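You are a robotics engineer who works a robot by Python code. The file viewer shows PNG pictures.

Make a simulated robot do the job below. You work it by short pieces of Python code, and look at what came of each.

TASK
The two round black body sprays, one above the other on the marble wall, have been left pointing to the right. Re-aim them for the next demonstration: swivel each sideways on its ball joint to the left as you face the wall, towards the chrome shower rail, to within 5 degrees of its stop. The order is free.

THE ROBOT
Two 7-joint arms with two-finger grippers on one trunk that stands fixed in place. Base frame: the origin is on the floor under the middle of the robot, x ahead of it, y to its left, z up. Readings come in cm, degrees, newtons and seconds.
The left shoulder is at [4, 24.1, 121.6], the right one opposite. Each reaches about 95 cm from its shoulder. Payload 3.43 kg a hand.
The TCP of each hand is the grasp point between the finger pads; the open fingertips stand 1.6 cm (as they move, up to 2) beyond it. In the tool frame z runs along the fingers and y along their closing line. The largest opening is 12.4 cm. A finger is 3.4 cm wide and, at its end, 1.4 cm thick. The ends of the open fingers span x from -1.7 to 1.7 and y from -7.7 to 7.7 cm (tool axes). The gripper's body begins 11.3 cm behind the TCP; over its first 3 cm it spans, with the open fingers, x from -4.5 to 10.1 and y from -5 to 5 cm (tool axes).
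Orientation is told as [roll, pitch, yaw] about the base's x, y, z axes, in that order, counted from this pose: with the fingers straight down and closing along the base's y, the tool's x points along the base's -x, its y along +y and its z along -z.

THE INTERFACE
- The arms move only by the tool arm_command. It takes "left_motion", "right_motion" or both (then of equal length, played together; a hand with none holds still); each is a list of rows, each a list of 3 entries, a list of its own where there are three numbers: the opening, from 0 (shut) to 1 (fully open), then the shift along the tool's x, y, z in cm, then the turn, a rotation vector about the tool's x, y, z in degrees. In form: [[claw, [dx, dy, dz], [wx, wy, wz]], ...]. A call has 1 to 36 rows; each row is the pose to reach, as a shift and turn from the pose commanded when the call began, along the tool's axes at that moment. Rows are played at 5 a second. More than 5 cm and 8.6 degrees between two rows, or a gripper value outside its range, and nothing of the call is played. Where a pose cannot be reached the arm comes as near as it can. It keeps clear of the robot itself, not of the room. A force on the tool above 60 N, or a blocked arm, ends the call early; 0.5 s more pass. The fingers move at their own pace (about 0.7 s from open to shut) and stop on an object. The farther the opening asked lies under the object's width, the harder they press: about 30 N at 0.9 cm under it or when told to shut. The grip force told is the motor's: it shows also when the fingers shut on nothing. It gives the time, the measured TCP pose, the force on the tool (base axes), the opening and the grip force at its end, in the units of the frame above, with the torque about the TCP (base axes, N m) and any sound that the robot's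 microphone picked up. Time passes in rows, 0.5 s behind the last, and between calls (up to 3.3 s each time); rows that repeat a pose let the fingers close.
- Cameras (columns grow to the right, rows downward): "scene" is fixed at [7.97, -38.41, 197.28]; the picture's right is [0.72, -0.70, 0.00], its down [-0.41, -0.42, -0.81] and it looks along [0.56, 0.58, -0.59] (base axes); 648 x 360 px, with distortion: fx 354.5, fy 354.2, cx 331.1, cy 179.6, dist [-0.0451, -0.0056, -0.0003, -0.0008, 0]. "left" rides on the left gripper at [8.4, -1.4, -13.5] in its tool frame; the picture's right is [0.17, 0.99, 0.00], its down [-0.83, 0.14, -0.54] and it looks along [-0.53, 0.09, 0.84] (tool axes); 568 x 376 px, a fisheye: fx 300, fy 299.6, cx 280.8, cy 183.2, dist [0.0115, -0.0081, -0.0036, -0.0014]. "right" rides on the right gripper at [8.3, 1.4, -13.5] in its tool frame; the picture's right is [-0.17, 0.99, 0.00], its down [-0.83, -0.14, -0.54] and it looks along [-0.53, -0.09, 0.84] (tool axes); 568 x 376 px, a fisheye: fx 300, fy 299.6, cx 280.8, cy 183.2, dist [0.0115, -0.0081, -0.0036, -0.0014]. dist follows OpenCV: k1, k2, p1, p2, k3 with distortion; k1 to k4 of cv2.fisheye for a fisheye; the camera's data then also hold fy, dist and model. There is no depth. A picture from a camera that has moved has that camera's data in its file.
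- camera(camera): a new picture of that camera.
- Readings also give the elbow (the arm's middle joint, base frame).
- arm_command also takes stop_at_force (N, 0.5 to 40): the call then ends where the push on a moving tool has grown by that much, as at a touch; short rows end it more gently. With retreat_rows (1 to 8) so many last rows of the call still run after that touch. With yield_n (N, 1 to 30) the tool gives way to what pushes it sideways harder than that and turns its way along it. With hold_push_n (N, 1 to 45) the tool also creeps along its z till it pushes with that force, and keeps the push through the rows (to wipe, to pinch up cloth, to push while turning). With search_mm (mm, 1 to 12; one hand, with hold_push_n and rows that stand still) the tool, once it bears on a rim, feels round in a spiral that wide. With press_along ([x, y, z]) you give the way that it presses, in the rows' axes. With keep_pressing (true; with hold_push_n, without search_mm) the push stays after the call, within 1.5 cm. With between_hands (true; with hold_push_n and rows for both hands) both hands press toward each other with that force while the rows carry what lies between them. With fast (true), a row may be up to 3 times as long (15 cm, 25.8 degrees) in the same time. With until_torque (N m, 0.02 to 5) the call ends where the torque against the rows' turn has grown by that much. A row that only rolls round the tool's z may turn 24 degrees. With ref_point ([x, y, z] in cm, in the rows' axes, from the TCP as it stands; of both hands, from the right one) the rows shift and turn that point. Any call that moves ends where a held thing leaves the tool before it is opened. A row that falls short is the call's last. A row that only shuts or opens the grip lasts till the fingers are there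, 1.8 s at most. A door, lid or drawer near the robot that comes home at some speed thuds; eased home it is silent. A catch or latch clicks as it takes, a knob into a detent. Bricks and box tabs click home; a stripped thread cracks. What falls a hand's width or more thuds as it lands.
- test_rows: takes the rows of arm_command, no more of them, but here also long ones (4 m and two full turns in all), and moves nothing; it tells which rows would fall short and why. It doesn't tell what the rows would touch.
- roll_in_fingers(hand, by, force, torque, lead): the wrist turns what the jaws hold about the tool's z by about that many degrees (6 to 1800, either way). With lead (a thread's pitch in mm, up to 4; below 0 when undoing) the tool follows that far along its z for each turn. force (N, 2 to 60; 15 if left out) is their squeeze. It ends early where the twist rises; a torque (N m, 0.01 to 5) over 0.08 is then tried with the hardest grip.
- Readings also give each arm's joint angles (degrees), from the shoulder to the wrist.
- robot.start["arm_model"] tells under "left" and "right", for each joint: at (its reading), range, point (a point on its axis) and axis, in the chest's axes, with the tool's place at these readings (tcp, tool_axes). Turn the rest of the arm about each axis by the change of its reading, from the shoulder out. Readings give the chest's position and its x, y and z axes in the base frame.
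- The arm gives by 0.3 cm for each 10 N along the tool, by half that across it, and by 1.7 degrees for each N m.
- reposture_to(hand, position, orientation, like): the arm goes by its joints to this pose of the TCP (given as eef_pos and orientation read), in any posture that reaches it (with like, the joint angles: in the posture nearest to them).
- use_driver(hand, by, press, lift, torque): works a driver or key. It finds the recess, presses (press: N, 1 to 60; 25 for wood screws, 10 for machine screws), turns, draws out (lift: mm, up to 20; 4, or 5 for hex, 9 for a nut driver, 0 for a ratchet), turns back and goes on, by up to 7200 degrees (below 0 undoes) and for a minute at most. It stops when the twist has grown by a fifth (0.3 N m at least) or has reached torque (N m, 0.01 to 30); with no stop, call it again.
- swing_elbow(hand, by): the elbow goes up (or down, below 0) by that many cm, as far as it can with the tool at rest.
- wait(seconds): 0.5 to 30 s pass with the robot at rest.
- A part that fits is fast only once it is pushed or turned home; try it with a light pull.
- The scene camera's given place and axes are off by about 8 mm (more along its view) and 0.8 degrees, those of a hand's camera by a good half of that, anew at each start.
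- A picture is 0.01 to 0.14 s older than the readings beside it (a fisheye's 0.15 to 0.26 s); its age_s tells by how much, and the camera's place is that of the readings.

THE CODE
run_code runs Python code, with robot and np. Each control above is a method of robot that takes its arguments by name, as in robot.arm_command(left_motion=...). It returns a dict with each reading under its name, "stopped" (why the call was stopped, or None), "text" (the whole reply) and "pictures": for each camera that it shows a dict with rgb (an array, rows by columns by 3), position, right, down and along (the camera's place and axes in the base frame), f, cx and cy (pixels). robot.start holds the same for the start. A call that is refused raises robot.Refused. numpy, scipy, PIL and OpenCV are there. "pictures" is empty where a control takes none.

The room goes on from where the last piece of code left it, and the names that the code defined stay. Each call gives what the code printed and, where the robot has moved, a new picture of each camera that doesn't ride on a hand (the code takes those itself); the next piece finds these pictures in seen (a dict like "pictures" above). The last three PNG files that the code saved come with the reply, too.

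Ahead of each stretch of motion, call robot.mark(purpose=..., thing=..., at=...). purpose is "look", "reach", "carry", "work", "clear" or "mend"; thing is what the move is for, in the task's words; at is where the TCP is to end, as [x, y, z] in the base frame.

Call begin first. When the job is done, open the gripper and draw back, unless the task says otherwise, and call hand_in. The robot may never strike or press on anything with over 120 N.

Request:
begin()

```text
The code runs in /workdir/runs/start0.
clock: 0.0
left_eef_pos: [32.32, 24.06, 145.31]
left_orientation: [-0.1, -0.1, 0.0]
left_wrist_force: [0.2, -0.3, 0.0]
left_ft_torque: [-0.01, -0.01, -0.01]
left_width: 12.42
left_grasp_force: 0.1
left_joint angles: [-6.7, 146.7, 51.3, 84.9, -93.8, 154.1, 156.3]
left_elbow: [9.66, 41.96, 153.1]
right_eef_pos: [42.48, -14.21, 130.96]
right_orientation: [0.1, 0.0, -0.1]
right_wrist_force: [0.0, 0.3, 0.6]
right_ft_torque: [0.0, -0.01, 0.03]
right_width: 12.4
right_grasp_force: 0.1
right_joint angles: [138.5, 33.1, -99.9, 94.2, -95.8, 130.9, -164.7]
right_elbow: [25.94, -41.49, 145.66]
chest position: [0.07, -0.2, 121.57]
chest axes: [[1.0, 0.0, 0.0], [0.0, 1.0, 0.0], [0.0, 0.0, 1.0]]
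at 0 s; pictures: scene
```

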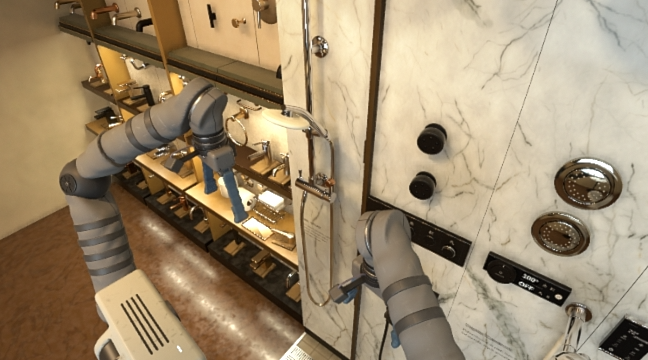

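```python
from PIL import Image
import cv2, json
print({k:(v if k not in('pictures',) else list(v.keys())) for k,v in robot.start.items()})
P0={}
for c in ['scene','left','right']:
    r=robot.camera(camera=c)
    P0[c]=r['pictures'][c]
    print(c,{k:v for k,v in P0[c].items() if k!='rgb'})
im=Image.fromarray(P0['scene']['rgb'])
im.resize((1944,1080),Image.LANCZOS).save('scene.png')
im.crop((380,100,480,220)).resize((1000,1200),Image.LANCZOS).save('crop.png')
Image.fromarray(np.vstack([P0['left']['rgb'],P0['right']['rgb']])).resize((1136,1504),Image.LANCZOS).save('hands.png')
```

```text
{'stopped': None, 'text': 'clock: 0.0\nleft_eef_pos: [32.32, 24.06, 145.31]\nleft_orientation: [-0.1, -0.1, 0.0]\nleft_wrist_force: [0.2, -0.3, 0.0]\nleft_ft_torque: [-0.01, -0.01, -0.01]\nleft_width: 12.42\nleft_grasp_force: 0.1\nleft_joint angles: [-6.7, 146.7, 51.3, 84.9, -93.8, 154.1, 156.3]\nleft_elbow: [9.66, 41.96, 153.1]\nright_eef_pos: [42.48, -14.21, 130.96]\nright_orientation: [0.1, 0.0, -0.1]\nright_wrist_force: [0.0, 0.3, 0.6]\nright_ft_torque: [0.0, -0.01, 0.03]\nright_width: 12.4\nright_grasp_force: 0.1\nright_joint angles: [138.5, 33.1, -99.9, 94.2, -95.8, 130.9, -164.7]\nright_elbow: [25.94, -41.49, 145.66]\nchest position: [0.07, -0.2, 121.57]\nchest axes: [[1.0, 0.0, 0.0], [0.0, 1.0, 0.0], [0.0, 0.0, 1.0]]', 'clock': 0.0, 'left_eef_pos': [32.32, 24.06, 145.31], 'left_orientation': [-0.1, -0.1, 0.0], 'left_wrist_force': [0.2, -0.3, 0.0], 'left_ft_torque': [-0.01, -0.01, -0.01], 'left_width': 12.42, 'left_grasp_force': 0.1, 'left_joint angles': [-6.7, 146.7, 51.3, 84.9, -93.8, 154.1, 156.3], 'left_elbow': [9.66, 41.96, 153.1], 'right_eef_pos': [42.48, -14.21, 130.96], 'right_orientation': [0.1, 0.0, -0.1], 'right_wrist_force': [0.0, 0.3, 0.6], 'right_ft_torque': [0.0,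 -0.01, 0.03], 'right_width': 12.4, 'right_grasp_force': 0.1, 'right_joint angles': [138.5, 33.1, -99.9, 94.2, -95.8, 130.9, -164.7], 'right_elbow': [25.94, -41.49, 145.66], 'chest position': [0.07, -0.2, 121.57], 'chest axes': [[1.0, 0.0, 0.0], [0.0, 1.0, 0.0], [0.0, 0.0, 1.0]], 'pictures': ['scene', 'right', 'left'], 'arm_model': {'left': {'at': [-6.74, 146.67, 51.29, 84.85, -93.82, 154.09, 156.29], 'range': [[-66.0, 170.0], [-23.0, 147.0], [-147.0, 147.0], [2.0, 144.0], [-164.0, 164.0], [-164.0, 164.0], [-172.0, 172.0]], 'point': [[4.0, 16.83, 0.0], [4.0, 24.12, 0.0], [5.08, 30.16, 9.12], [9.69, 42.21, 31.49], [17.02, 37.72, 38.51], [32.35, 24.14, 48.13], [32.35, 24.13, 42.63]], 'axis': [[0.0, -1.0, 0.0], [0.9931, 0.0, -0.1174], [-0.0981, -0.5494, -0.8298], [0.7346, 0.5225, -0.4328], [-0.6775, 0.6001, -0.4254], [-0.3489, 0.7933, 0.4989], [-0.0004, 0.0014, 1.0]], 'slides': [False, False, False, False, False, False, False], 'tcp': [32.36, 24.1, 23.63], 'tool_axes': [[-1.0, -0.0006, -0.0004], [-0.0006, 1.0, -0.0014], [0.0004, -0.0014, -1.0]]}, 'right': {'at': [138.46, 33.12, -99.87, 94.17, -95.79, 130.91, -164.69], 'range': [[-66.0, 170.0], [-23.0, 147.0], [-147.0, 147.0], [2.0, 144.0], [-164.0, 164.0], [-164.0, 164.0], [-172.0, 172.0]], 'point': [[4.0, -16.84, 0.0], [4.0, -24.13, 0.0], [10.1, -30.13, 6.89], [25.86, -41.56, 23.86], [32.42, -33.89, 28.47], [42.46, -14.37, 33.96], [42.46, -14.36, 28.46]], 'axis': [[0.0, -1.0, 0.0], [0.7485, 0.0, -0.6631], [0.5554, -0.5464, 0.6269], [-0.6753, 0.1436, 0.7234], [0.4436, 0.8627, 0.2428], [-0.2267, 0.8367, -0.4986], [0.0004, 0.002, -1.0]], 'slides': [False, False, False, False, False, False, False], 'tcp': [42.47, -14.32, 9.46], 'tool_axes': [[-1.0, 0.0021, -0.0004], [0.0021, 1.0, 0.002], [0.0004, 0.002, -1.0]]}}}
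scene {'position': array([  7.97, -38.41, 197.28]), 'right': array([ 0.7173, -0.6967,  0.    ]), 'down': array([-0.4092, -0.4213, -0.8094]), 'along': array([ 0.5639,  0.5806, -0.5873]), 'f': 354.5, 'cx': 331.1, 'cy': 179.6, 'fy': 354.2, 'dist': array([-0.0451, -0.0056, -0.0003, -0.0008,  0.    ]), 'model': 'radial', 'age_s': 0.032}
left {'position': array([ 23.91,  22.66, 158.85]), 'right': array([-0.1665,  0.9861, -0.0018]), 'down': array([0.8303, 0.1411, 0.5391]), 'along': array([ 0.5318,  0.0883, -0.8422]), 'f': 300.0, 'cx': 280.8, 'cy': 183.2, 'fy': 299.6, 'dist': array([ 0.0115, -0.0081, -0.0036, -0.0014]), 'model': 'fisheye', 'age_s': 0.162}
right {'position': array([ 34.05, -12.93, 144.56]), 'right': array([0.1674, 0.9859, 0.0014]), 'down': array([ 0.8305, -0.1418,  0.5387]), 'along': array([ 0.5313, -0.089 , -0.8425]), 'f': 300.0, 'cx': 280.8, 'cy': 183.2, 'fy': 299.6, 'dist': array([ 0.0115, -0.0081, -0.0036, -0.0014]), 'model': 'fisheye', 'age_s': 0.171}
at 0 s; pictures: scene.png, crop.png, hands.png
```

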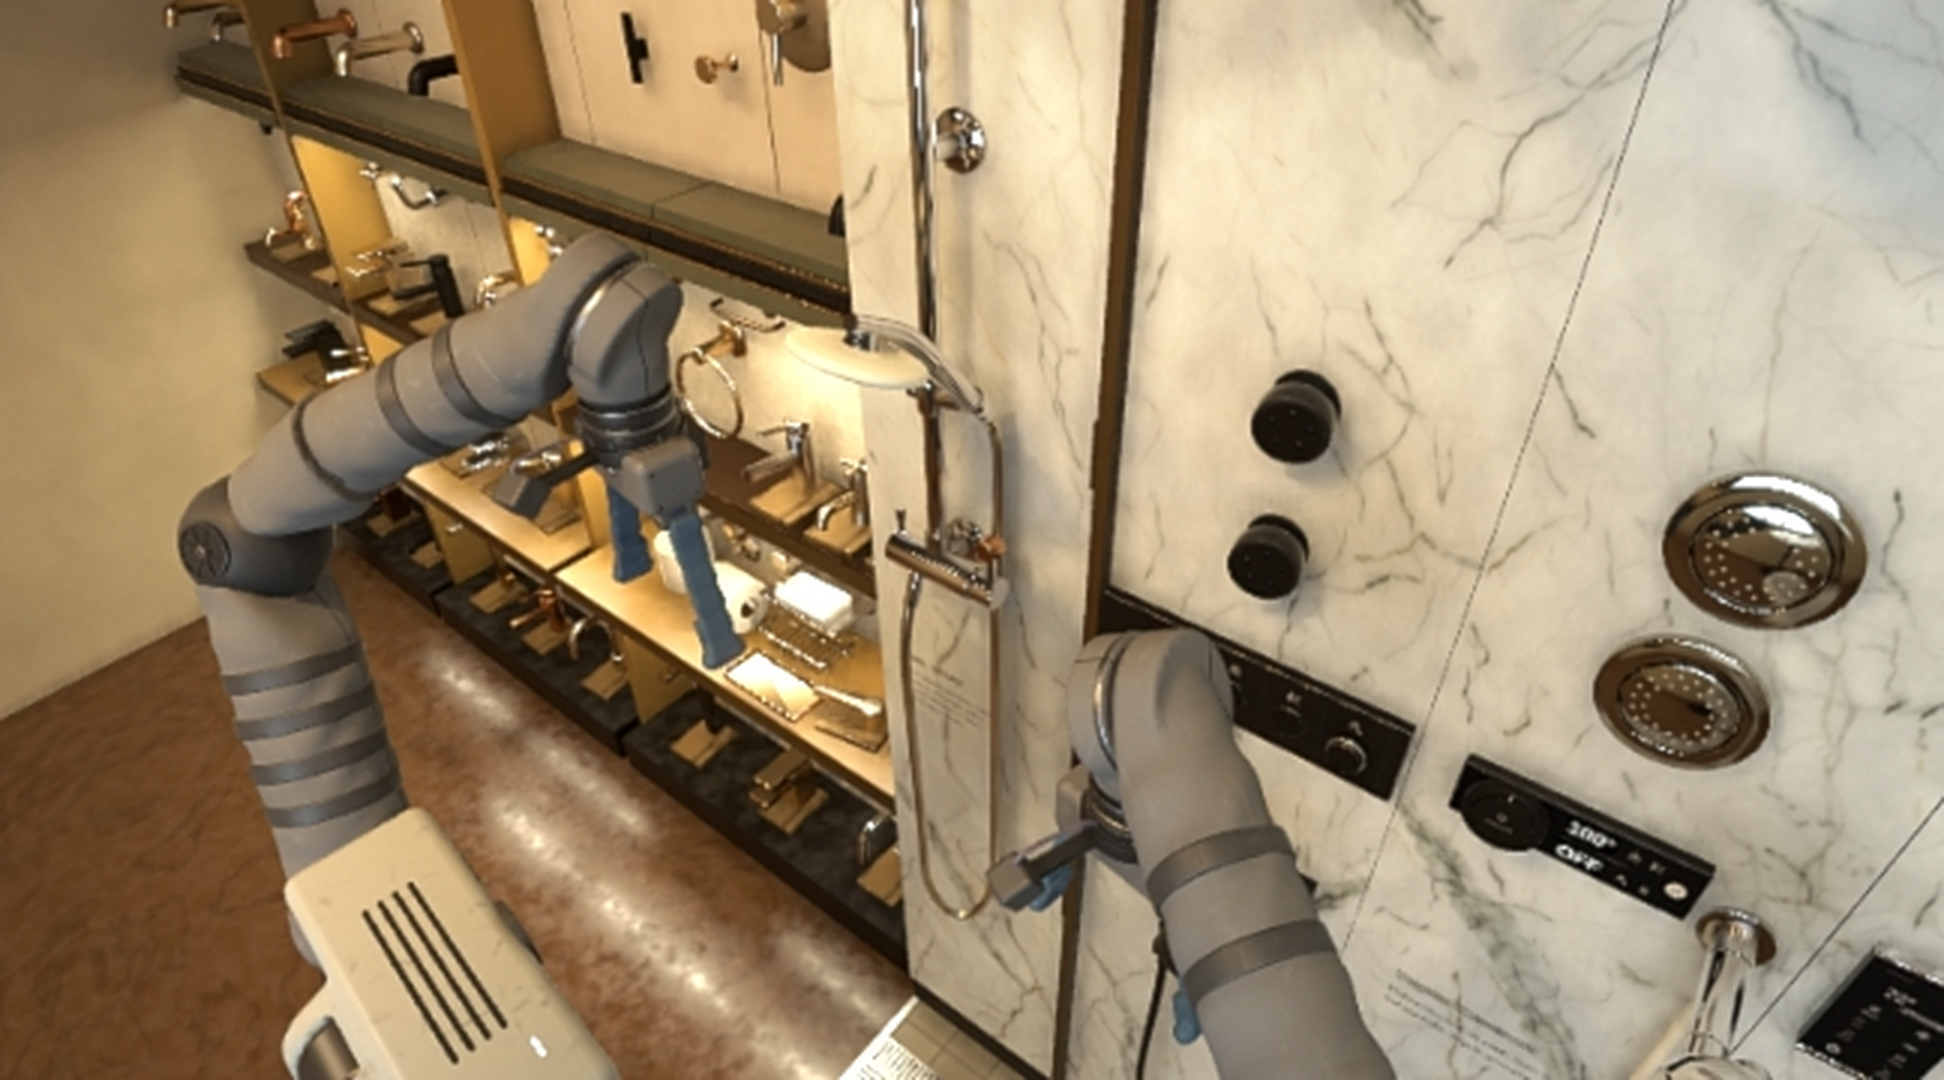

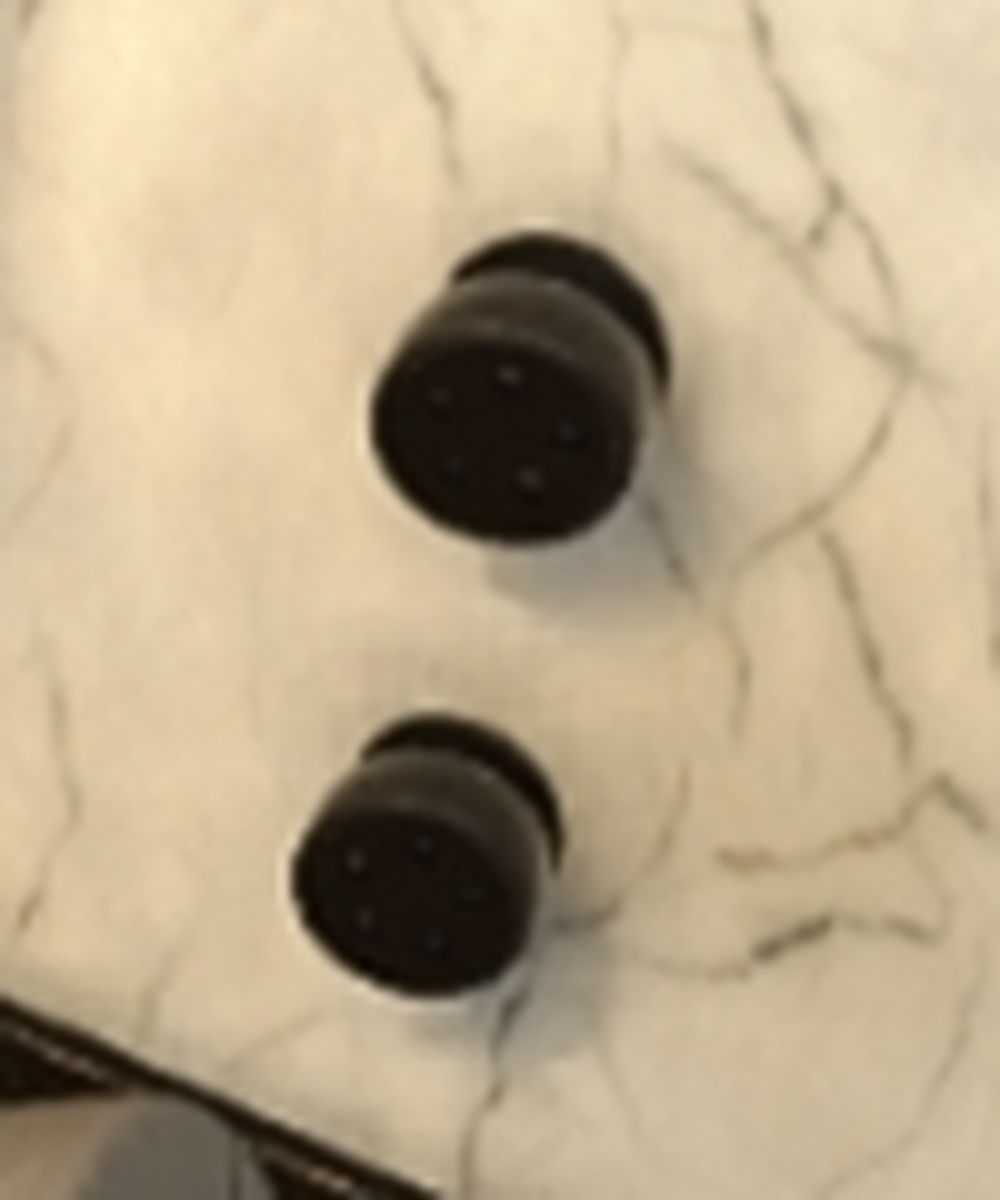

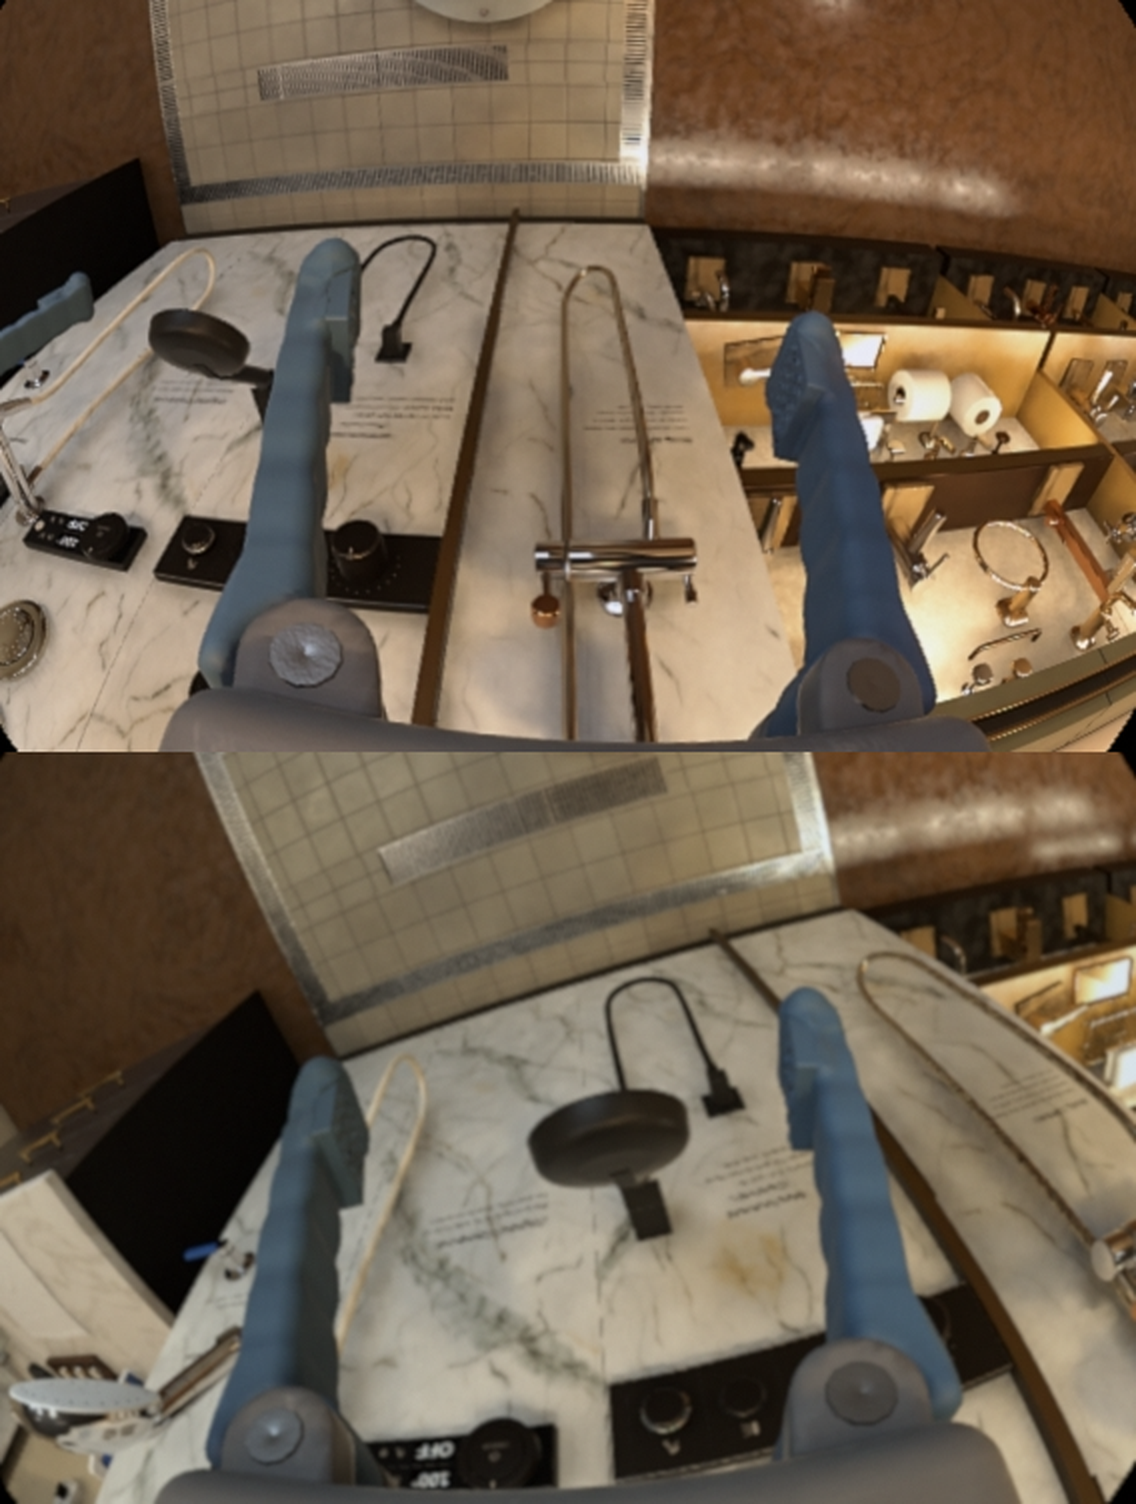

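```python
from scipy.spatial.transform import Rotation as Rot
from scipy.optimize import least_squares
np.set_printoptions(precision=2,suppress=True)
def Kof(p): return np.array([[p['f'],0,p['cx']],[0,p['fy'],p['cy']],[0,0,1.]])
def Rc(p): return np.stack([p['right'],p['down'],p['along']],1)
def ray(p,uv):
    uv=np.array(uv,float).reshape(-1,1,2)
    if p['model']=='fisheye': n=cv2.fisheye.undistortPoints(uv,Kof(p),np.array(p['dist'],float))
    else: n=cv2.undistortPoints(uv,Kof(p),np.array(p['dist'],float))
    n=n.reshape(-1,2); d=np.c_[n,np.ones(len(n))]@Rc(p).T
    d/=np.linalg.norm(d,axis=1)[:,None]
    return d if len(d)>1 else d[0]
def proj(p,X):
    X=np.array(X,float).reshape(-1,3); c=(X-p['position'])@Rc(p)
    if p['model']=='fisheye': u,_=cv2.fisheye.projectPoints(c.reshape(-1,1,3),np.zeros(3),np.zeros(3),Kof(p),np.array(p['dist'],float))
    else: u,_=cv2.projectPoints(c.reshape(-1,1,3),np.zeros(3),np.zeros(3),Kof(p),np.array(p['dist'],float))
    return u.reshape(-1,2)
def tri(obs):
    A=np.zeros((3,3));b=np.zeros(3)
    for p,uv in obs:
        d=ray(p,uv);M=np.eye(3)-np.outer(d,d);A+=M;b+=M@p['position']
    X=np.linalg.solve(A,b)
    return X,[np.round(proj(p,X)[0]-uv,1) for p,uv in obs]
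def s(u,v): return (P0['scene'],np.array([(u+.5)/3-.5,(v+.5)/3-.5]))
def l(u,v): return (P0['left'],np.array([(u+.5)/2-.5,(v+.5)/2-.5]))
def r_(u,v): return (P0['right'],np.array([(u+.5)/2-.5,(v-752+.5)/2-.5]))
print(tri([s(1415,726),l(155,577),r_(614,1478)]))
print(tri([s(1393,800),l(184,517),r_(610,1386)]))
print(tri([s(1451,806),l(146,527),r_(555,1426)]))
print('floor corner',tri([s(912,985),l(648,225),r_(853,909)]))
def hit(o,ax,val):
    p,uv=o;d=ray(p,uv);return p['position']+d*(val-p['position'][ax])/d[ax]
for o in [l(648,219),l(186,234),r_(342,1057),r_(838,908),s(915,997)]: print(hit(o,2,0))
for X in (70,75,80,85):
    print(X,hit(s(1302,407),0,X),hit(s(1274,548),0,X),hit(s(1290,432),0,X-5),hit(s(1263,570),0,X-5))
```

```text
(array([ 84.17, -16.58, 124.1 ]), [array([0.1, 4.9]), array([1.2, 1.9]), array([2.2, 4.4])])
(array([ 83.57, -16.68, 114.51]), [array([-0.9,  4. ]), array([0.9, 2.5]), array([0.5, 3. ])])
(array([ 84.27, -21.82, 117.52]), [array([-0.5,  3.8]), array([0.1, 3.1]), array([1.4, 0.9])])
floor corner (array([72.04, 52.31, 11.44]), [array([-3.2,  4. ]), array([-1.6,  3.1]), array([1.7, 1.9])])
[72.06 54.71  0.  ]
[ 94.83 -86.48   0.  ]
[ 94.47 -85.62   0.  ]
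[73.65 52.46  0.  ]
[77.8  56.14  0.  ]
70 [ 70.    -5.97 160.72] [ 70.    -5.88 148.19] [ 65.    -8.06 161.56] [ 65.    -7.96 149.86]
75 [ 75.    -3.36 157.77] [ 75.    -3.26 144.24] [ 70.    -5.4  158.43] [ 70.    -5.29 145.7 ]
80 [ 80.    -0.74 154.82] [ 80.    -0.63 140.28] [ 75.    -2.74 155.29] [ 75.    -2.62 141.55]
85 [ 85.     1.87 151.87] [ 85.     1.99 136.32] [ 80.    -0.08 152.16] [ 80.     0.04 137.39]
at 0 s; pictures: none, as the robot has not moved
```

```python
def avg(c,n=8):
    ps=[robot.camera(camera=c)['pictures'][c] for _ in range(n)]
    p=dict(ps[-1]);p['rgb']=np.mean([q['rgb'].astype(float) for q in ps],0);return p
S0=avg('scene',16)
def crop(p,box,k,g=1.0,name=None):
    a=(np.clip(p['rgb'][box[1]:box[3],box[0]:box[2]]/255.,0,1)**g*255).astype(np.uint8)
    a=cv2.resize(a,None,fx=k,fy=k,interpolation=cv2.INTER_CUBIC)
    if name: Image.fromarray(a).save(name)
    return a
crop(S0,(400,115,460,210),14,0.5,'crop.png');
```

```text
at 0 s; pictures: crop.png
```

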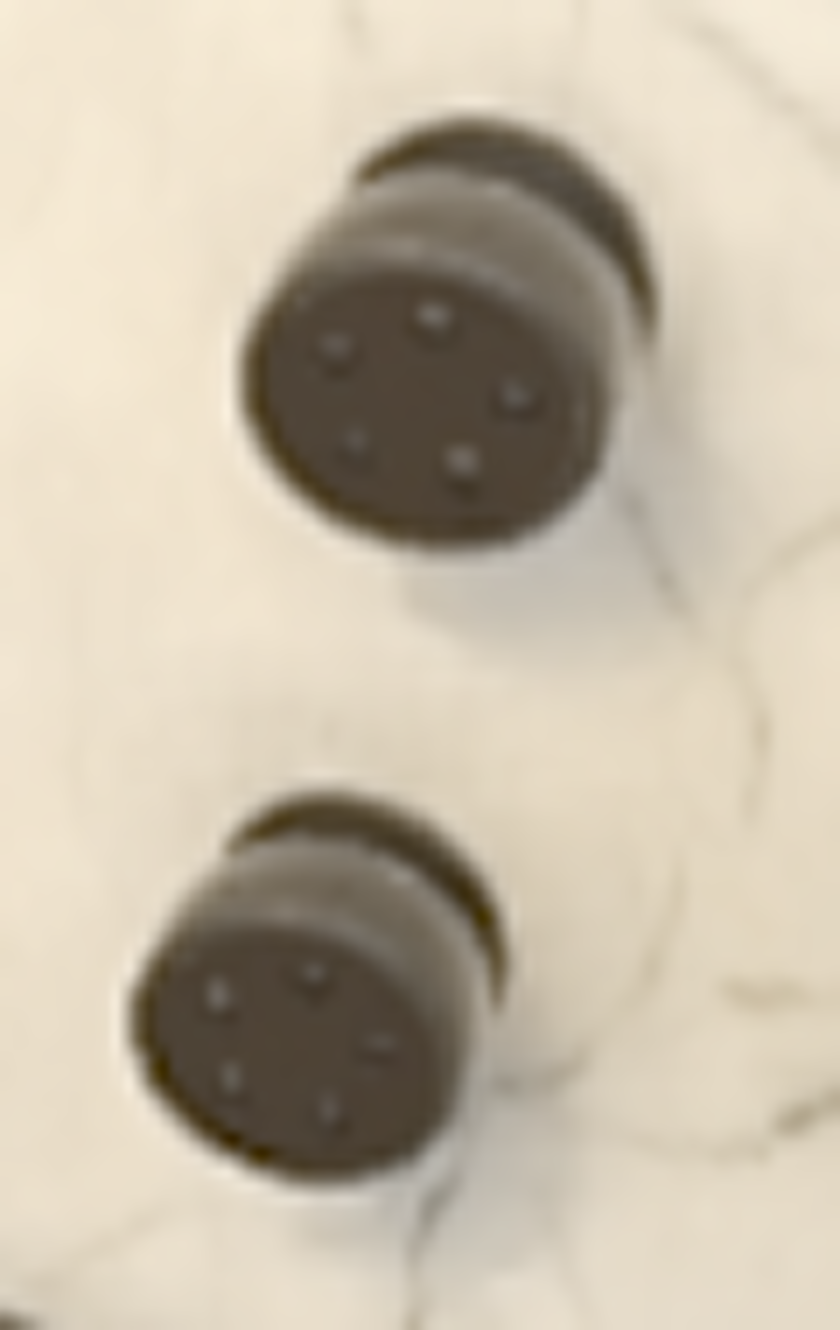

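```python
def dirv(yaw,pitch=0):
    y,p=np.radians([yaw,pitch]);return np.array([np.cos(y)*np.cos(p),np.sin(y)*np.cos(p),np.sin(p)])
def circ(c,a,r,n=180):
    u=np.cross([0,0,1.],a);u/=np.linalg.norm(u);v=np.cross(a,u);t=np.linspace(0,2*np.pi,n,endpoint=False)
    return c+r*(np.outer(np.cos(t),u)+np.outer(np.sin(t),v))
def dpoly(poly,pts):
    A=poly;B=np.roll(poly,-1,0);AB=B-A
    t=np.clip(((pts[:,None]-A)*AB).sum(-1)/((AB*AB).sum(-1)+1e-12),0,1)
    return np.linalg.norm(pts[:,None]-(A+t[...,None]*AB),axis=-1).min(1)
def un(pts,box,k): return (np.array(pts,float)+.5)/k-.5+box[:2]
bx=np.array((400,115,460,210))
face=[un([(243,380),(262,325),(320,280),(400,266),(480,285),(550,335),(595,410),(590,470),(545,525),(455,550),(370,535),(295,485),(255,430)],bx,14),
      un([(130,1015),(150,965),(200,930),(270,920),(350,945),(410,995),(445,1070),(430,1140),(380,1180),(320,1190),(240,1170),(175,1120),(140,1065)],bx,14)]
back=[un([(330,212),(380,180),(440,168),(510,185),(570,230),(615,290)],bx,14),un([(215,872),(260,845),(320,840),(390,868),(445,920),(475,975)],bx,14)]
fl=[un([(358,180),(400,138),(470,116),(550,135),(615,190),(650,260),(655,320)],bx,14),un([(228,848),(270,805),(335,790),(410,812),(470,865),(503,935),(503,990)],bx,14)]
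wy=9.2;nin=dirv(wy);wl=dirv(wy+90);W0=np.array([81.8,0,0])
def res(x):
    s_,z0,z1,a0,a1,piv,L,Lb,rh,rf=x;o=[]
    for i,(z,a) in enumerate([(z0,a0),(z1,a1)]):
        w=W0+s_*wl+[0,0,z];pv=w-piv*nin;ax=dirv(wy+a)
        o+=list(dpoly(proj(S0,circ(pv-L*ax,ax,rh)),face[i]))+list(dpoly(proj(S0,circ(pv-Lb*ax,ax,rh)),back[i]))+list(dpoly(proj(S0,circ(w,nin,rf)),fl[i]))
    return o
f=least_squares(res,[0.5,153.5,138.5,15,15,2,4,1,3.3,3.3]);print(f.x,np.sqrt(np.mean(f.fun**2)))
print(np.sqrt(np.diag(np.linalg.inv(f.jac.T@f.jac)))*0.3)
```

```text
[  0.04 154.   139.61  12.56   9.23   1.26   3.76   0.68   2.96   3.07] 0.46095791242368667
[0.03 0.06 0.08 1.07 0.87 0.32 0.34 0.36 0.02 0.04]
at 0 s; pictures: none, as the robot has not moved
```

```python
R0=np.diag([-1.,1,-1])
def Rof(o): return Rot.from_euler('xyz',o,degrees=True).as_matrix()@R0
def Rt(yaw,roll=0,pitch=0):
    z=dirv(yaw,pitch);y=dirv(yaw+90);x=np.cross(y,z)
    return np.stack([x,y,z],1)@Rot.from_euler('z',roll,degrees=True).as_matrix()
cur={'p':np.array(robot.start['right_eef_pos']),'R':Rof(robot.start['right_orientation'])}
def rows(poses,base=None):
    b=base or cur
    return [[float(g),(b['R'].T@(p-b['p'])).tolist(),Rot.from_matrix(b['R'].T@R).as_rotvec(degrees=True).tolist()] for g,p,R in poses]
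pvU=W0+[0,0,154]-1.5*nin;pvL=W0+[0,0,139.6]-1.5*nin
for roll in (0,90,-90):
  for order in ((pvU,pvL),(pvL,pvU)):
    ps=[]
    for pv in order:
        ps+=[(1,pv-15*dirv(22),Rt(22,roll)),(1,pv-3.5*dirv(22),Rt(22,roll)),(1,pv-3.5*dirv(0),Rt(0,roll)),(1,pv-3.5*dirv(-22),Rt(-22,roll)),(1,pv-9*dirv(-22),Rt(-22,roll))]
    t=robot.test_rows(right_motion=rows(ps));print(roll,t['text'])
print(t.keys())
```

```text
0 right hand would fall short: row 6, 7, 8 (row 6: joint 5 at its end (1 is at the shoulder); short by 1.1 cm and 3.0 degrees; another posture of the arm reaches the last pose)
0 right hand would fall short: row 1, 2, 3 (row 1: joint 5 at its end (1 is at the shoulder); short by 0.4 cm and 1.0 degrees; another posture of the arm reaches the last pose)
90 right hand would fall short: row 6, 7, 8 (row 6: joint 5 at its end (1 is at the shoulder); short by 2.0 cm and 5.0 degrees; another posture of the arm reaches the last pose)
90 right hand would fall short: row 1, 2 (row 1: joint 5 at its end (1 is at the shoulder); short by 0.3 cm and 1.0 degrees; another posture of the arm reaches the last pose)
-90 right hand would fall short: row 1, 2, 3, 4, 5, 6, 7, 9, 10 (row 1: joint 7 at its end (1 is at the shoulder); short by 30.2 cm and 117.0 degrees; another posture of the arm reaches the last pose)
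-90 right hand would fall short: row 1, 2, 3, 4, 5, 6, 8, 9, 10 (row 1: joint 7 at its end (1 is at the shoulder); short by 21.3 cm and 106.0 degrees; another posture of the arm reaches the last pose)
dict_keys(['stopped', 'text', 'right hand would fall short', 'pictures'])
at 0 s; pictures: scene
```

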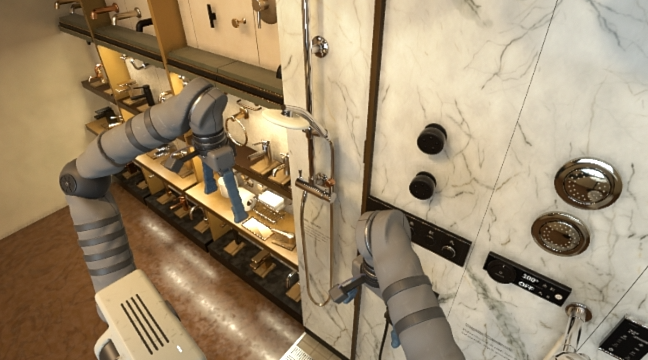

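```python
AM=robot.start['arm_model'];CH=np.array(robot.start['chest position'])
def fk(q,h='right'):
    m=AM[h];R=np.eye(3);t=np.zeros(3);pts=[]
    for i in range(7):
        a=np.array(m['axis'][i]);a/=np.linalg.norm(a);p=np.array(m['point'][i])
        pts.append(R@p+t+CH)
        Ri=Rot.from_rotvec(a*np.radians(q[i]-m['at'][i])).as_matrix()
        t=R@(p-Ri@p)+t;R=R@Ri
    return R@np.array(m['tcp'])+t+CH,R@np.array(m['tool_axes']).T,np.array(pts)
def ik(p,R,q0,ez=None,h='right',lim=True):
    rg=np.array(AM[h]['range'])
    def f(q):
        P,RR,pts=fk(q,h)
        o=list(P-p)+list(Rot.from_matrix(R.T@RR).as_rotvec(degrees=True)*.5)+list((q-q0)*1e-3)
        if ez is not None:o.append((pts[3][2]-ez)*.1)
        return o
    r=least_squares(f,np.clip(q0,rg[:,0]+.1,rg[:,1]-.1),bounds=(rg[:,0],rg[:,1]) if lim else (-np.inf,np.inf))
    return r.x,np.linalg.norm(r.fun[:6]),fk(r.x,h)[2][3]
q0=np.array(AM['right']['at'])
np.set_printoptions(precision=1,suppress=True,linewidth=150)
for ez in (None,140,132,124):
    print('elbow',ez);q=q0.copy()
    p1,R1=pvU-15*dirv(22),Rt(22)
    rv=Rot.from_matrix(cur['R'].T@R1).as_rotvec()
    for t in np.linspace(0,1,8)[1:]:
        q,e,el=ik(cur['p']+(p1-cur['p'])*t,cur['R']@Rot.from_rotvec(rv*t).as_matrix(),q,None if ez is None else 145.6+(ez-145.6)*t)
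    for pv in (pvU,pvL):
        for d,y in ((15,22),(3.5,22),(3.5,0),(3.5,-22),(9,-22)):
            q,e,el=ik(pv-d*dirv(y),Rt(y),q,ez);print(pv[2],d,y,q,round(e,2),el)
```

```text
elbow None
154.0 15 22 [ 122.5   33.9  -80.5   94.6 -145.    60.8 -136.7] 0.0 [ 30.9 -42.2 139.3]
154.0 3.5 22 [ 117.5   19.2  -80.3   68.4 -140.4   48.6 -143.9] 0.0 [ 35.4 -33.5 138.5]
154.0 3.5 0 [ 125.2    7.3  -92.5   62.9 -159.1   71.8 -129.6] 0.0 [ 34.1 -25.9 142.6]
154.0 3.5 -22 [ 125.9  -15.9 -100.7   30.3 -162.8   85.7 -135.3] 0.0 [ 32.3 -11.3 141.2]
154.0 9 -22 [ 131.7  -11.7 -103.2   47.  -163.2   97.5 -132.7] 0.0 [ 30.9 -13.9 144.5]
139.6 15 22 [ 122.3   39.8  -99.   111.1 -164.    55.7 -109.1] 0.51 [ 29.8 -45.4 137.2]
139.6 3.5 22 [ 115.2   26.4  -98.1   86.8 -163.2   44.1 -109. ] 0.0 [ 35.2 -37.8 135.7]
139.6 3.5 0 [ 129.     9.3 -117.3   82.1 -164.    70.4  -97.6] 0.0 [ 33.4 -27.5 143.5]
139.6 3.5 -22 [ 127.9   -9.8 -123.2   60.2 -156.7   90.8 -108.1] 0.0 [ 33.3 -15.5 142.1]
139.6 9 -22 [ 133.6  -10.3 -122.9   69.9 -155.8   98.1 -106.3] 0.0 [ 31.  -15.2 144.8]
elbow 140
154.0 15 22 [ 124.4   34.1  -83.1   94.6 -143.9   59.2 -134.8] 0.0 [ 30.3 -42.3 140. ]
154.0 3.5 22 [ 120.9   19.6  -86.5   68.4 -137.    45.2 -139.7] 0.0 [ 34.5 -33.7 140. ]
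154.0 3.5 0 [ 122.     7.3  -86.4   62.8 -164.    74.5 -133.7] 0.01 [ 35.1 -25.9 141.2]
154.0 3.5 -22 [ 125.5  -15.9  -99.5   30.1 -164.    86.  -135.7] 0.02 [ 32.3 -11.3 141.1]
154.0 9 -22 [ 131.3  -11.8 -102.6   46.8 -164.    97.7 -133.1] 0.04 [ 31.  -13.9 144.3]
139.6 15 22 [ 126.1   39.2 -103.7  111.1 -164.    53.8 -104.8] 0.53 [ 29.  -45.1 138.8]
139.6 3.5 22 [ 123.7   24.4 -110.8   86.8 -164.    39.4  -94.7] 0.02 [ 33.4 -36.8 139.8]
139.6 3.5 0 [ 128.8    9.4 -116.9   82.  -164.    70.5  -98. ] 0.05 [ 33.5 -27.6 143.4]
139.6 3.5 -22 [ 124.7   -8.  -117.1   60.1 -164.    94.6 -112.4] 0.01 [ 34.4 -16.5 140.8]
139.6 9 -22 [ 129.7   -8.2 -116.9   69.8 -164.   103.  -111.5] 0.03 [ 32.5 -16.3 143.4]
elbow 132
154.0 15 22 [ 105.    27.6  -54.7   94.6 -158.    76.9 -156. ] 0.0 [ 36.1 -39.  132. ]
154.0 3.5 22 [ 103.8   13.6  -53.7   68.4 -156.3   62.2 -162.6] 0.0 [ 38.8 -30.5 132. ]
154.0 3.5 0 [ 121.8    7.3  -86.1   62.7 -164.    74.5 -133.9] 0.08 [ 35.2 -25.9 141.1]
154.0 3.5 -22 [ 125.3  -16.7  -99.2   28.6 -164.    85.5 -136.1] 0.14 [ 32.3 -10.9 140.9]
154.0 9 -22 [ 131.2  -12.  -102.5   46.3 -164.    97.6 -133.3] 0.12 [ 31.  -13.7 144.2]
139.6 15 22 [ 115.2   40.4  -90.   111.  -164.    59.  -117.1] 0.57 [ 31.2 -45.7 134.3]
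139.6 3.5 22 [ 107.5   26.7  -86.7   86.8 -163.8   48.4 -120.6] 0.0 [ 36.6 -38.  132. ]
139.6 3.5 0 [ 128.4    9.6 -116.2   81.7 -164.    70.6  -98.8] 0.18 [ 33.6 -27.6 143.2]
139.6 3.5 -22 [ 124.6   -8.1 -117.    59.8 -164.    94.6 -112.5] 0.09 [ 34.4 -16.4 140.8]
139.6 9 -22 [ 129.6   -8.3 -116.8   69.5 -164.   103.  -111.7] 0.1 [ 32.6 -16.3 143.3]
elbow 124
154.0 15 22 [  99.1   23.3  -45.2   94.7 -164.    82.9 -164.4] 0.09 [ 37.8 -36.8 129.2]
154.0 3.5 22 [  98.7    9.2  -42.1   68.5 -164.    67.5 -171.5] 0.07 [ 39.8 -28.1 129.4]
154.0 3.5 0 [ 121.7    7.3  -85.9   62.7 -164.    74.4 -134.2] 0.15 [ 35.2 -25.9 141.1]
154.0 3.5 -22 [ 125.   -17.6  -98.8   26.5 -164.    84.8 -136.7] 0.3 [ 32.2 -10.3 140.6]
154.0 9 -22 [ 131.1  -12.2 -102.5   45.8 -164.    97.5 -133.4] 0.2 [ 31.  -13.6 144.2]
139.6 15 22 [ 106.8   40.1  -79.5  110.8 -164.    62.7 -126.3] 0.79 [ 32.6 -45.5 130.8]
139.6 3.5 22 [  99.6   25.6  -74.5   86.4 -164.    52.5 -133.2] 0.32 [ 37.8 -37.4 128.1]
139.6 3.5 0 [ 128.     9.7 -115.5   81.5 -164.    70.8  -99.7] 0.3 [ 33.7 -27.7 143. ]
139.6 3.5 -22 [ 124.5   -8.3 -116.9   59.4 -164.    94.5 -112.7] 0.17 [ 34.4 -16.3 140.7]
139.6 9 -22 [ 129.5   -8.4 -116.8   69.3 -164.   103.  -111.8] 0.17 [ 32.6 -16.2 143.3]
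at 0 s; pictures: none, as the robot has not moved
```

```python
for pit in (-10,-15,-20):
    print('pitch',pit);q=q0.copy()
    p1,R1=pvU-3.5*dirv(22)-11.5*dirv(22,pit),Rt(22,0,pit)
    rv=Rot.from_matrix(cur['R'].T@R1).as_rotvec()
    for t in np.linspace(0,1,8)[1:]:
        q,e,el=ik(cur['p']+(p1-cur['p'])*t,cur['R']@Rot.from_rotvec(rv*t).as_matrix(),q)
    ps=[]
    for pv in (pvU,pvL):
        for d,y in ((11.5,22),(0,22),(0,0),(0,-22),(6,-22)):
            p=pv-3.5*dirv(y)-d*dirv(y,pit);ps.append((1,p,Rt(y,0,pit)))
            q,e,el=ik(p,Rt(y,0,pit),q);print(pv[2],d,y,q,round(e,2),el)
    print(robot.test_rows(right_motion=rows(ps))['text'])
    print(robot.test_rows(right_motion=rows(ps[5:]+ps[:5]))['text'])
# shower head on the chrome rail
for X in (55,60,65,70):print(X,hit(s(790,340),0,X),hit(s(930,378),0,X))
print('mixer end',tri([s(997,595),l(537,560)]),tri([s(992,548),l(545,610)]))
```

```text
pitch -10
154.0 11.5 22 [ 128.3   29.2  -81.1   83.  -128.4   67.  -152.5] 0.0 [ 30.1 -39.5 142.7]
154.0 0 22 [ 121.5   15.1  -80.6   58.7 -125.7   56.9 -160.7] 0.0 [ 34.6 -30.9 140.9]
154.0 0 0 [ 128.6    3.3  -93.4   52.4 -142.8   73.1 -141.7] 0.0 [ 32.9 -23.3 144.3]
154.0 0 -22 [ 125.8  -23.   -90.5   12.  -158.5   83.8 -148.8] 0.96 [ 30.4  -7.1 140.6]
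154.0 6 -22 [ 130.9  -18.5  -93.8   28.2 -159.3   97.7 -147.4] 0.0 [ 29.7  -9.7 143.5]
139.6 11.5 22 [ 109.6   36.4  -74.9  104.4 -150.5   70.7 -140.7] 0.0 [ 33.3 -43.6 132.8]
139.6 0 22 [ 104.7   23.7  -75.8   81.7 -149.7   58.7 -144.8] 0.0 [ 37.5 -36.3 131.1]
139.6 0 0 [ 116.4   12.1  -92.8   76.9 -164.    80.8 -126.4] 0.0 [ 36.8 -29.  137.7]
139.6 0 -22 [ 120.9   -7.2 -104.2   53.9 -164.    97.9 -126.1] 0.0 [ 35.3 -16.7 139.4]
139.6 6 -22 [ 126.6   -6.7 -105.1   63.8 -163.   106.7 -125. ] 0.0 [ 33.5 -17.  142.4]
right hand would fall short: row 4, 5 (row 4: the arm would meet the robot's body; short by 0.3 cm and 5.0 degrees; another posture of the arm reaches the last pose)
right hand would fall short: row 9, 10 (row 9: the arm would meet the robot's body; short by 0.3 cm and 5.0 degrees; another posture of the arm reaches the last pose)
pitch -15
154.0 11.5 22 [ 130.8   25.9  -81.7   75.4 -121.8   71.2 -160.8] 0.0 [ 29.7 -37.6 144.3]
154.0 0 22 [ 123.4   12.1  -81.1   51.9 -119.7   61.7 -169. ] 0.0 [ 34.2 -29.  142. ]
154.0 0 0 [ 129.8    0.2  -93.7   44.7 -135.1   74.7 -149.3] 0.0 [ 32.4 -21.3 144.8]
154.0 0 -22 [ 127.1  -23.   -91.5   10.4 -152.7   85.3 -152.5] 1.96 [ 30.   -7.1 141.1]
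154.0 6 -22 [ 131.4  -23.   -90.    16.4 -156.3   95.9 -154.3] 0.71 [ 28.5  -7.1 143. ]
139.6 11.5 22 [ 109.6   33.5  -70.6   99.4 -145.6   76.8 -150. ] 0.0 [ 34.  -42.1 133.3]
139.6 0 22 [ 104.3   21.5  -71.7   78.1 -145.9   64.9 -154.1] 0.0 [ 37.9 -35.  131.2]
139.6 0 0 [ 112.7   10.8  -84.1   73.2 -164.    85.8 -137.2] 0.0 [ 37.7 -28.1 136. ]
139.6 0 -22 [ 119.3   -8.   -98.2   49.3 -164.    99.7 -132.9] 0.0 [ 35.5 -16.2 138.7]
139.6 6 -22 [ 124.9   -7.1  -99.3   59.  -163.1  108.5 -132. ] 0.0 [ 33.9 -16.7 141.7]
right hand would fall short: row 4, 5 (row 4: the arm is stretched; short by 0.6 cm and 9.0 degrees; another posture of the arm reaches the last pose)
right hand would fall short: row 9, 10 (row 9: the arm is stretched; short by 0.6 cm and 9.0 degrees; no clear posture reaches the last pose from here; it does with the tool turned by [-1.0, -11.0, 10.0] degrees about the base axes)
pitch -20
154.0 11.5 22 [ 133.2   21.9  -82.7   66.4 -116.1   76.1 -169.3] 0.0 [ 29.4 -35.1 145.9]
154.0 0 22 [ 134.1    8.7 -105.5   45.9  -90.1   54.9 -172. ] 0.49 [ 31.  -26.9 146.5]
154.0 0 0 [ 137.4   -6.4 -118.2   33.9 -100.3   67.4 -154.8] 0.0 [ 29.6 -17.5 147.1]
154.0 0 -22 [ 130.8  -23.  -121.1   10.2 -117.3   84.3 -153.4] 3.04 [ 29.9  -7.6 141.7]
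154.0 6 -22 [ 132.6  -23.   -90.3   13.9 -151.3   96.7 -157.8] 2.03 [ 28.   -7.1 143.5]
139.6 11.5 22 [ 112.7   31.1  -71.    93.5 -139.6   80.4 -156.1] 0.0 [ 34.  -40.7 135.2]
139.6 0 22 [ 106.6   19.7  -72.1   73.7 -140.5   68.9 -160. ] 0.0 [ 37.8 -33.8 132.6]
139.6 0 0 [ 114.2    9.2  -83.6   68.8 -157.8   86.9 -141.9] 0.0 [ 37.3 -27.1 136.9]
139.6 0 -22 [ 118.3   -9.8  -93.1   43.4 -163.3  101.  -139.2] 0.0 [ 35.5 -15.  138.3]
139.6 6 -22 [ 123.8   -8.5  -94.4   53.  -162.5  110.  -138.6] 0.0 [ 33.9 -15.9 141.2]
right hand would fall short: row 2, 4, 5 (row 2: joint 7 at its end (1 is at the shoulder); short by 1.8 cm and 0.0 degrees; another posture of the arm reaches the last pose)
right hand would fall short: row 7, 9, 10 (row 7: joint 7 at its end (1 is at the shoulder); short by 2.0 cm and 0.0 degrees; no clear posture reaches the last pose from here; it does with the tool turned by [-1.0, -22.0, 20.0] degrees about the base axes)
55 [ 55.   35.9 156.6] [ 55.   17.  159.8]
60 [ 60.   43.8 152.3] [ 60.   22.9 155.9]
65 [ 65.   51.7 148. ] [ 65.   28.8 151.9]
70 [ 70.   59.6 143.7] [ 70.   34.7 147.9]
mixer end (array([ 73. ,  28.5, 120.4]), [array([-0.7,  3.3]), array([1. , 5.5])]) (array([ 73.4,  29.6, 126.3]), [array([-0.4,  3.4]), array([1.4, 5.6])])
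at 0 s; pictures: scene
```

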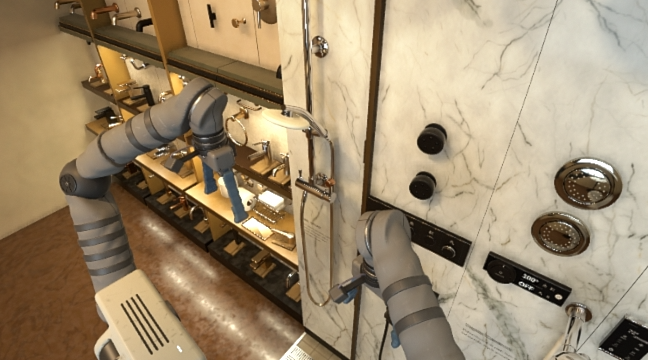

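```python
np.set_printoptions(precision=2,suppress=True,linewidth=150)
cur['g']=1.0
def ease(t): return t*t*(3-2*t)
def line(p,R,g,n,via=None):
    rv=Rot.from_matrix(cur['R'].T@R).as_rotvec();o=[]
    for i in range(1,n+1):
        t=ease(i/n)
        P=cur['p']+(p-cur['p'])*t if via is None else (1-t)**2*cur['p']+2*t*(1-t)*via+t*t*p
        o.append((cur['g']+(g-cur['g'])*t,P,cur['R']@Rot.from_rotvec(rv*t).as_matrix()))
    return o
def show(r): print('\n'.join(x for x in r['text'].split('\n') if not x.startswith(('left_','chest'))),'\nstopped:',r['stopped'])
def go(ps,**k):
    r=robot.arm_command(right_motion=rows(ps),**k);show(r)
    if r['stopped'] or k: cur.update(p=np.array(r['right_eef_pos']),R=Rof(r['right_orientation']),g=ps[-1][0])
    else: cur.update(g=ps[-1][0],p=ps[-1][1],R=ps[-1][2])
    return r
p1=pvU-14*dirv(22)
ps=line(p1,Rt(22),0.75,18)
t=robot.test_rows(right_motion=rows(ps));print(t['text'])
if 'fall short' not in t['text'] or 'no row' in t['text']:
    robot.mark(purpose='reach',thing='upper body spray',at=p1.tolist())
    r=go(ps)
    H1=avg('right',8);crop(H1,(0,0,568,376),3,0.7,'h1.png')
```

```text
every row is in reach
clock: 4.2
right_eef_pos: [67.38, -5.68, 154.12]
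right_orientation: [-153.5, -90.0, 175.5]
right_wrist_force: [-0.8, -0.3, -0.2]
right_ft_torque: [0.0, 0.0, 0.01]
right_width: 9.4
right_grasp_force: 0.0
right_joint angles: [123.3, 33.1, -82.3, 92.5, -143.8, 58.5, -136.1]
right_elbow: [30.74, -41.36, 139.81]
right joints allow a turn about the tool's z of: [330.0, -110.0] 
stopped: None
at 4 s; pictures: scene, h1.png
```

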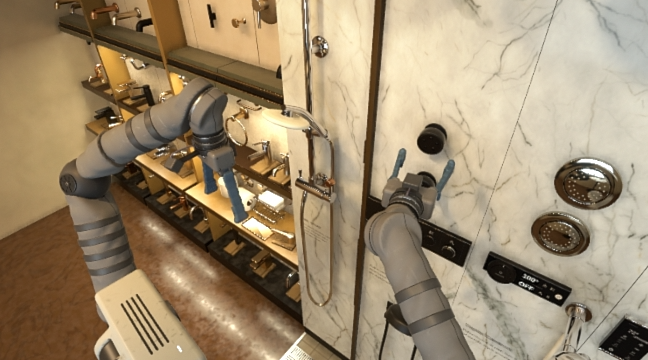

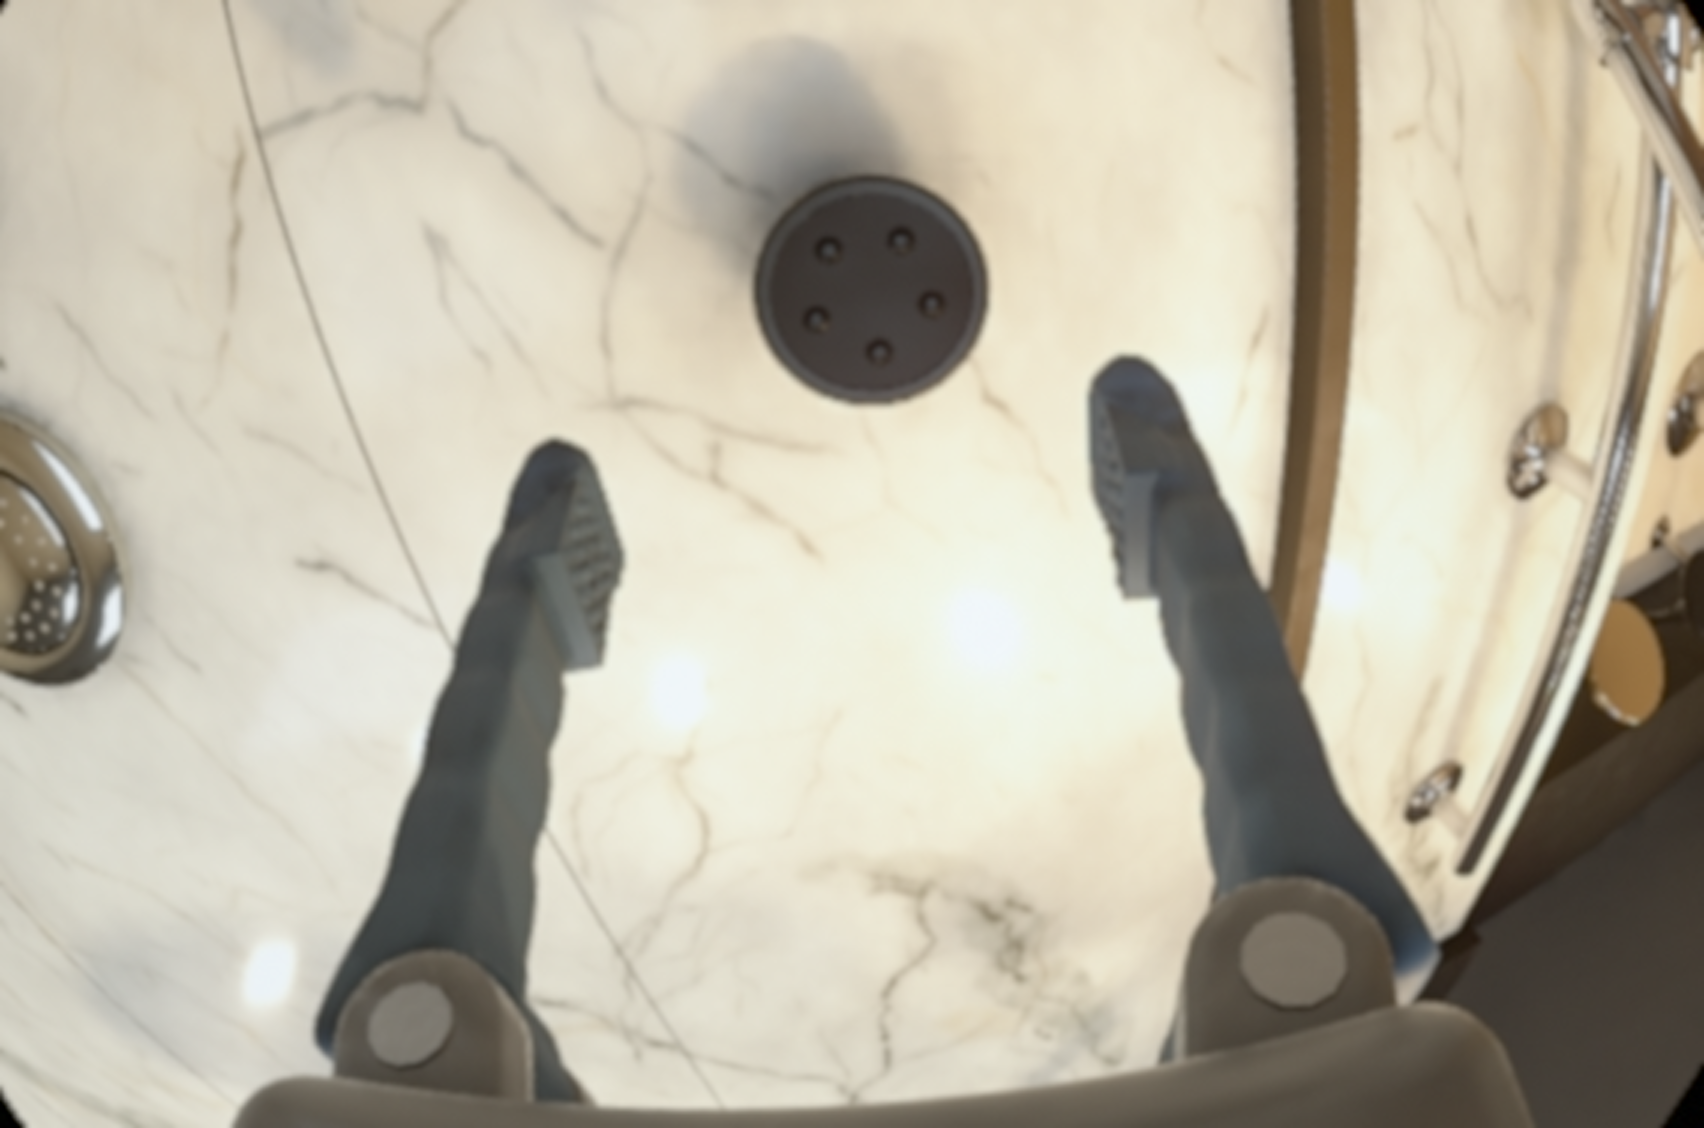

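```python
S1=avg('scene',12)
def rect(p,W,yaw,sr=(30,-30),zr=(180,125),k=14):
    ss=np.arange(sr[0],sr[1],-1/k);zz=np.arange(zr[0],zr[1],-1/k)
    X=W+ss[None,:,None]*dirv(yaw+90)+zz[:,None,None]*np.array([0,0,1.])
    u=proj(p,X.reshape(-1,3)).reshape(len(zz),len(ss),2).astype(np.float32)
    return cv2.remap(p['rgb'].astype(np.float32),u[...,0],u[...,1],cv2.INTER_CUBIC)
a=rect(S0,W0,wy);b=rect(H1,W0,wy)
Image.fromarray(np.clip(np.hstack([a,b]),0,255).astype(np.uint8)).save('rect.png')
crop(H1,(240,45,340,145),12,0.5,'crop.png');crop(S1,(370,115,470,225),11,0.7,'s1.png')
print({k:v for k,v in H1.items() if k!='rgb'})
noz_s=un([(433,317),(335,348),(355,443),(462,463),(515,397)],bx,14)
noz_h=un([(879,352),(932,303),(901,240),(828,249),(817,319)],np.array([0,0]),3)
for a,b in zip(noz_s,noz_h):print(tri([(S0,a),(H1,b)]))
```

```text
{'position': array([ 54.32,  -9.28, 145.72]), 'right': array([-0.37,  0.92,  0.17]), 'down': array([-0.45, -0.33,  0.83]), 'along': array([0.81, 0.23, 0.53]), 'f': 300.0, 'cx': 280.8, 'cy': 183.2, 'fy': 299.6, 'dist': array([ 0.01, -0.01, -0.  , -0.  ]), 'model': 'fisheye', 'age_s': 0.175}
(array([ 78.28,  -0.51, 154.99]), [array([-1.3, -0.4]), array([-3.7,  0. ])])
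(array([ 77.94,   1.19, 153.81]), [array([-1.7, -0.4]), array([-4.7,  0.2])])
(array([ 78.48,   0.74, 151.83]), [array([-1.6, -0.4]), array([-4.6,  0.1])])
(array([ 79.4 ,  -1.08, 151.8 ]), [array([-1. , -0.4]), array([-3.1, -0. ])])
(array([ 79.05,  -1.97, 153.7 ]), [array([-1.2, -0.5]), array([-3.6, -0.1])])
at 4 s; pictures: rect.png, crop.png, s1.png
```

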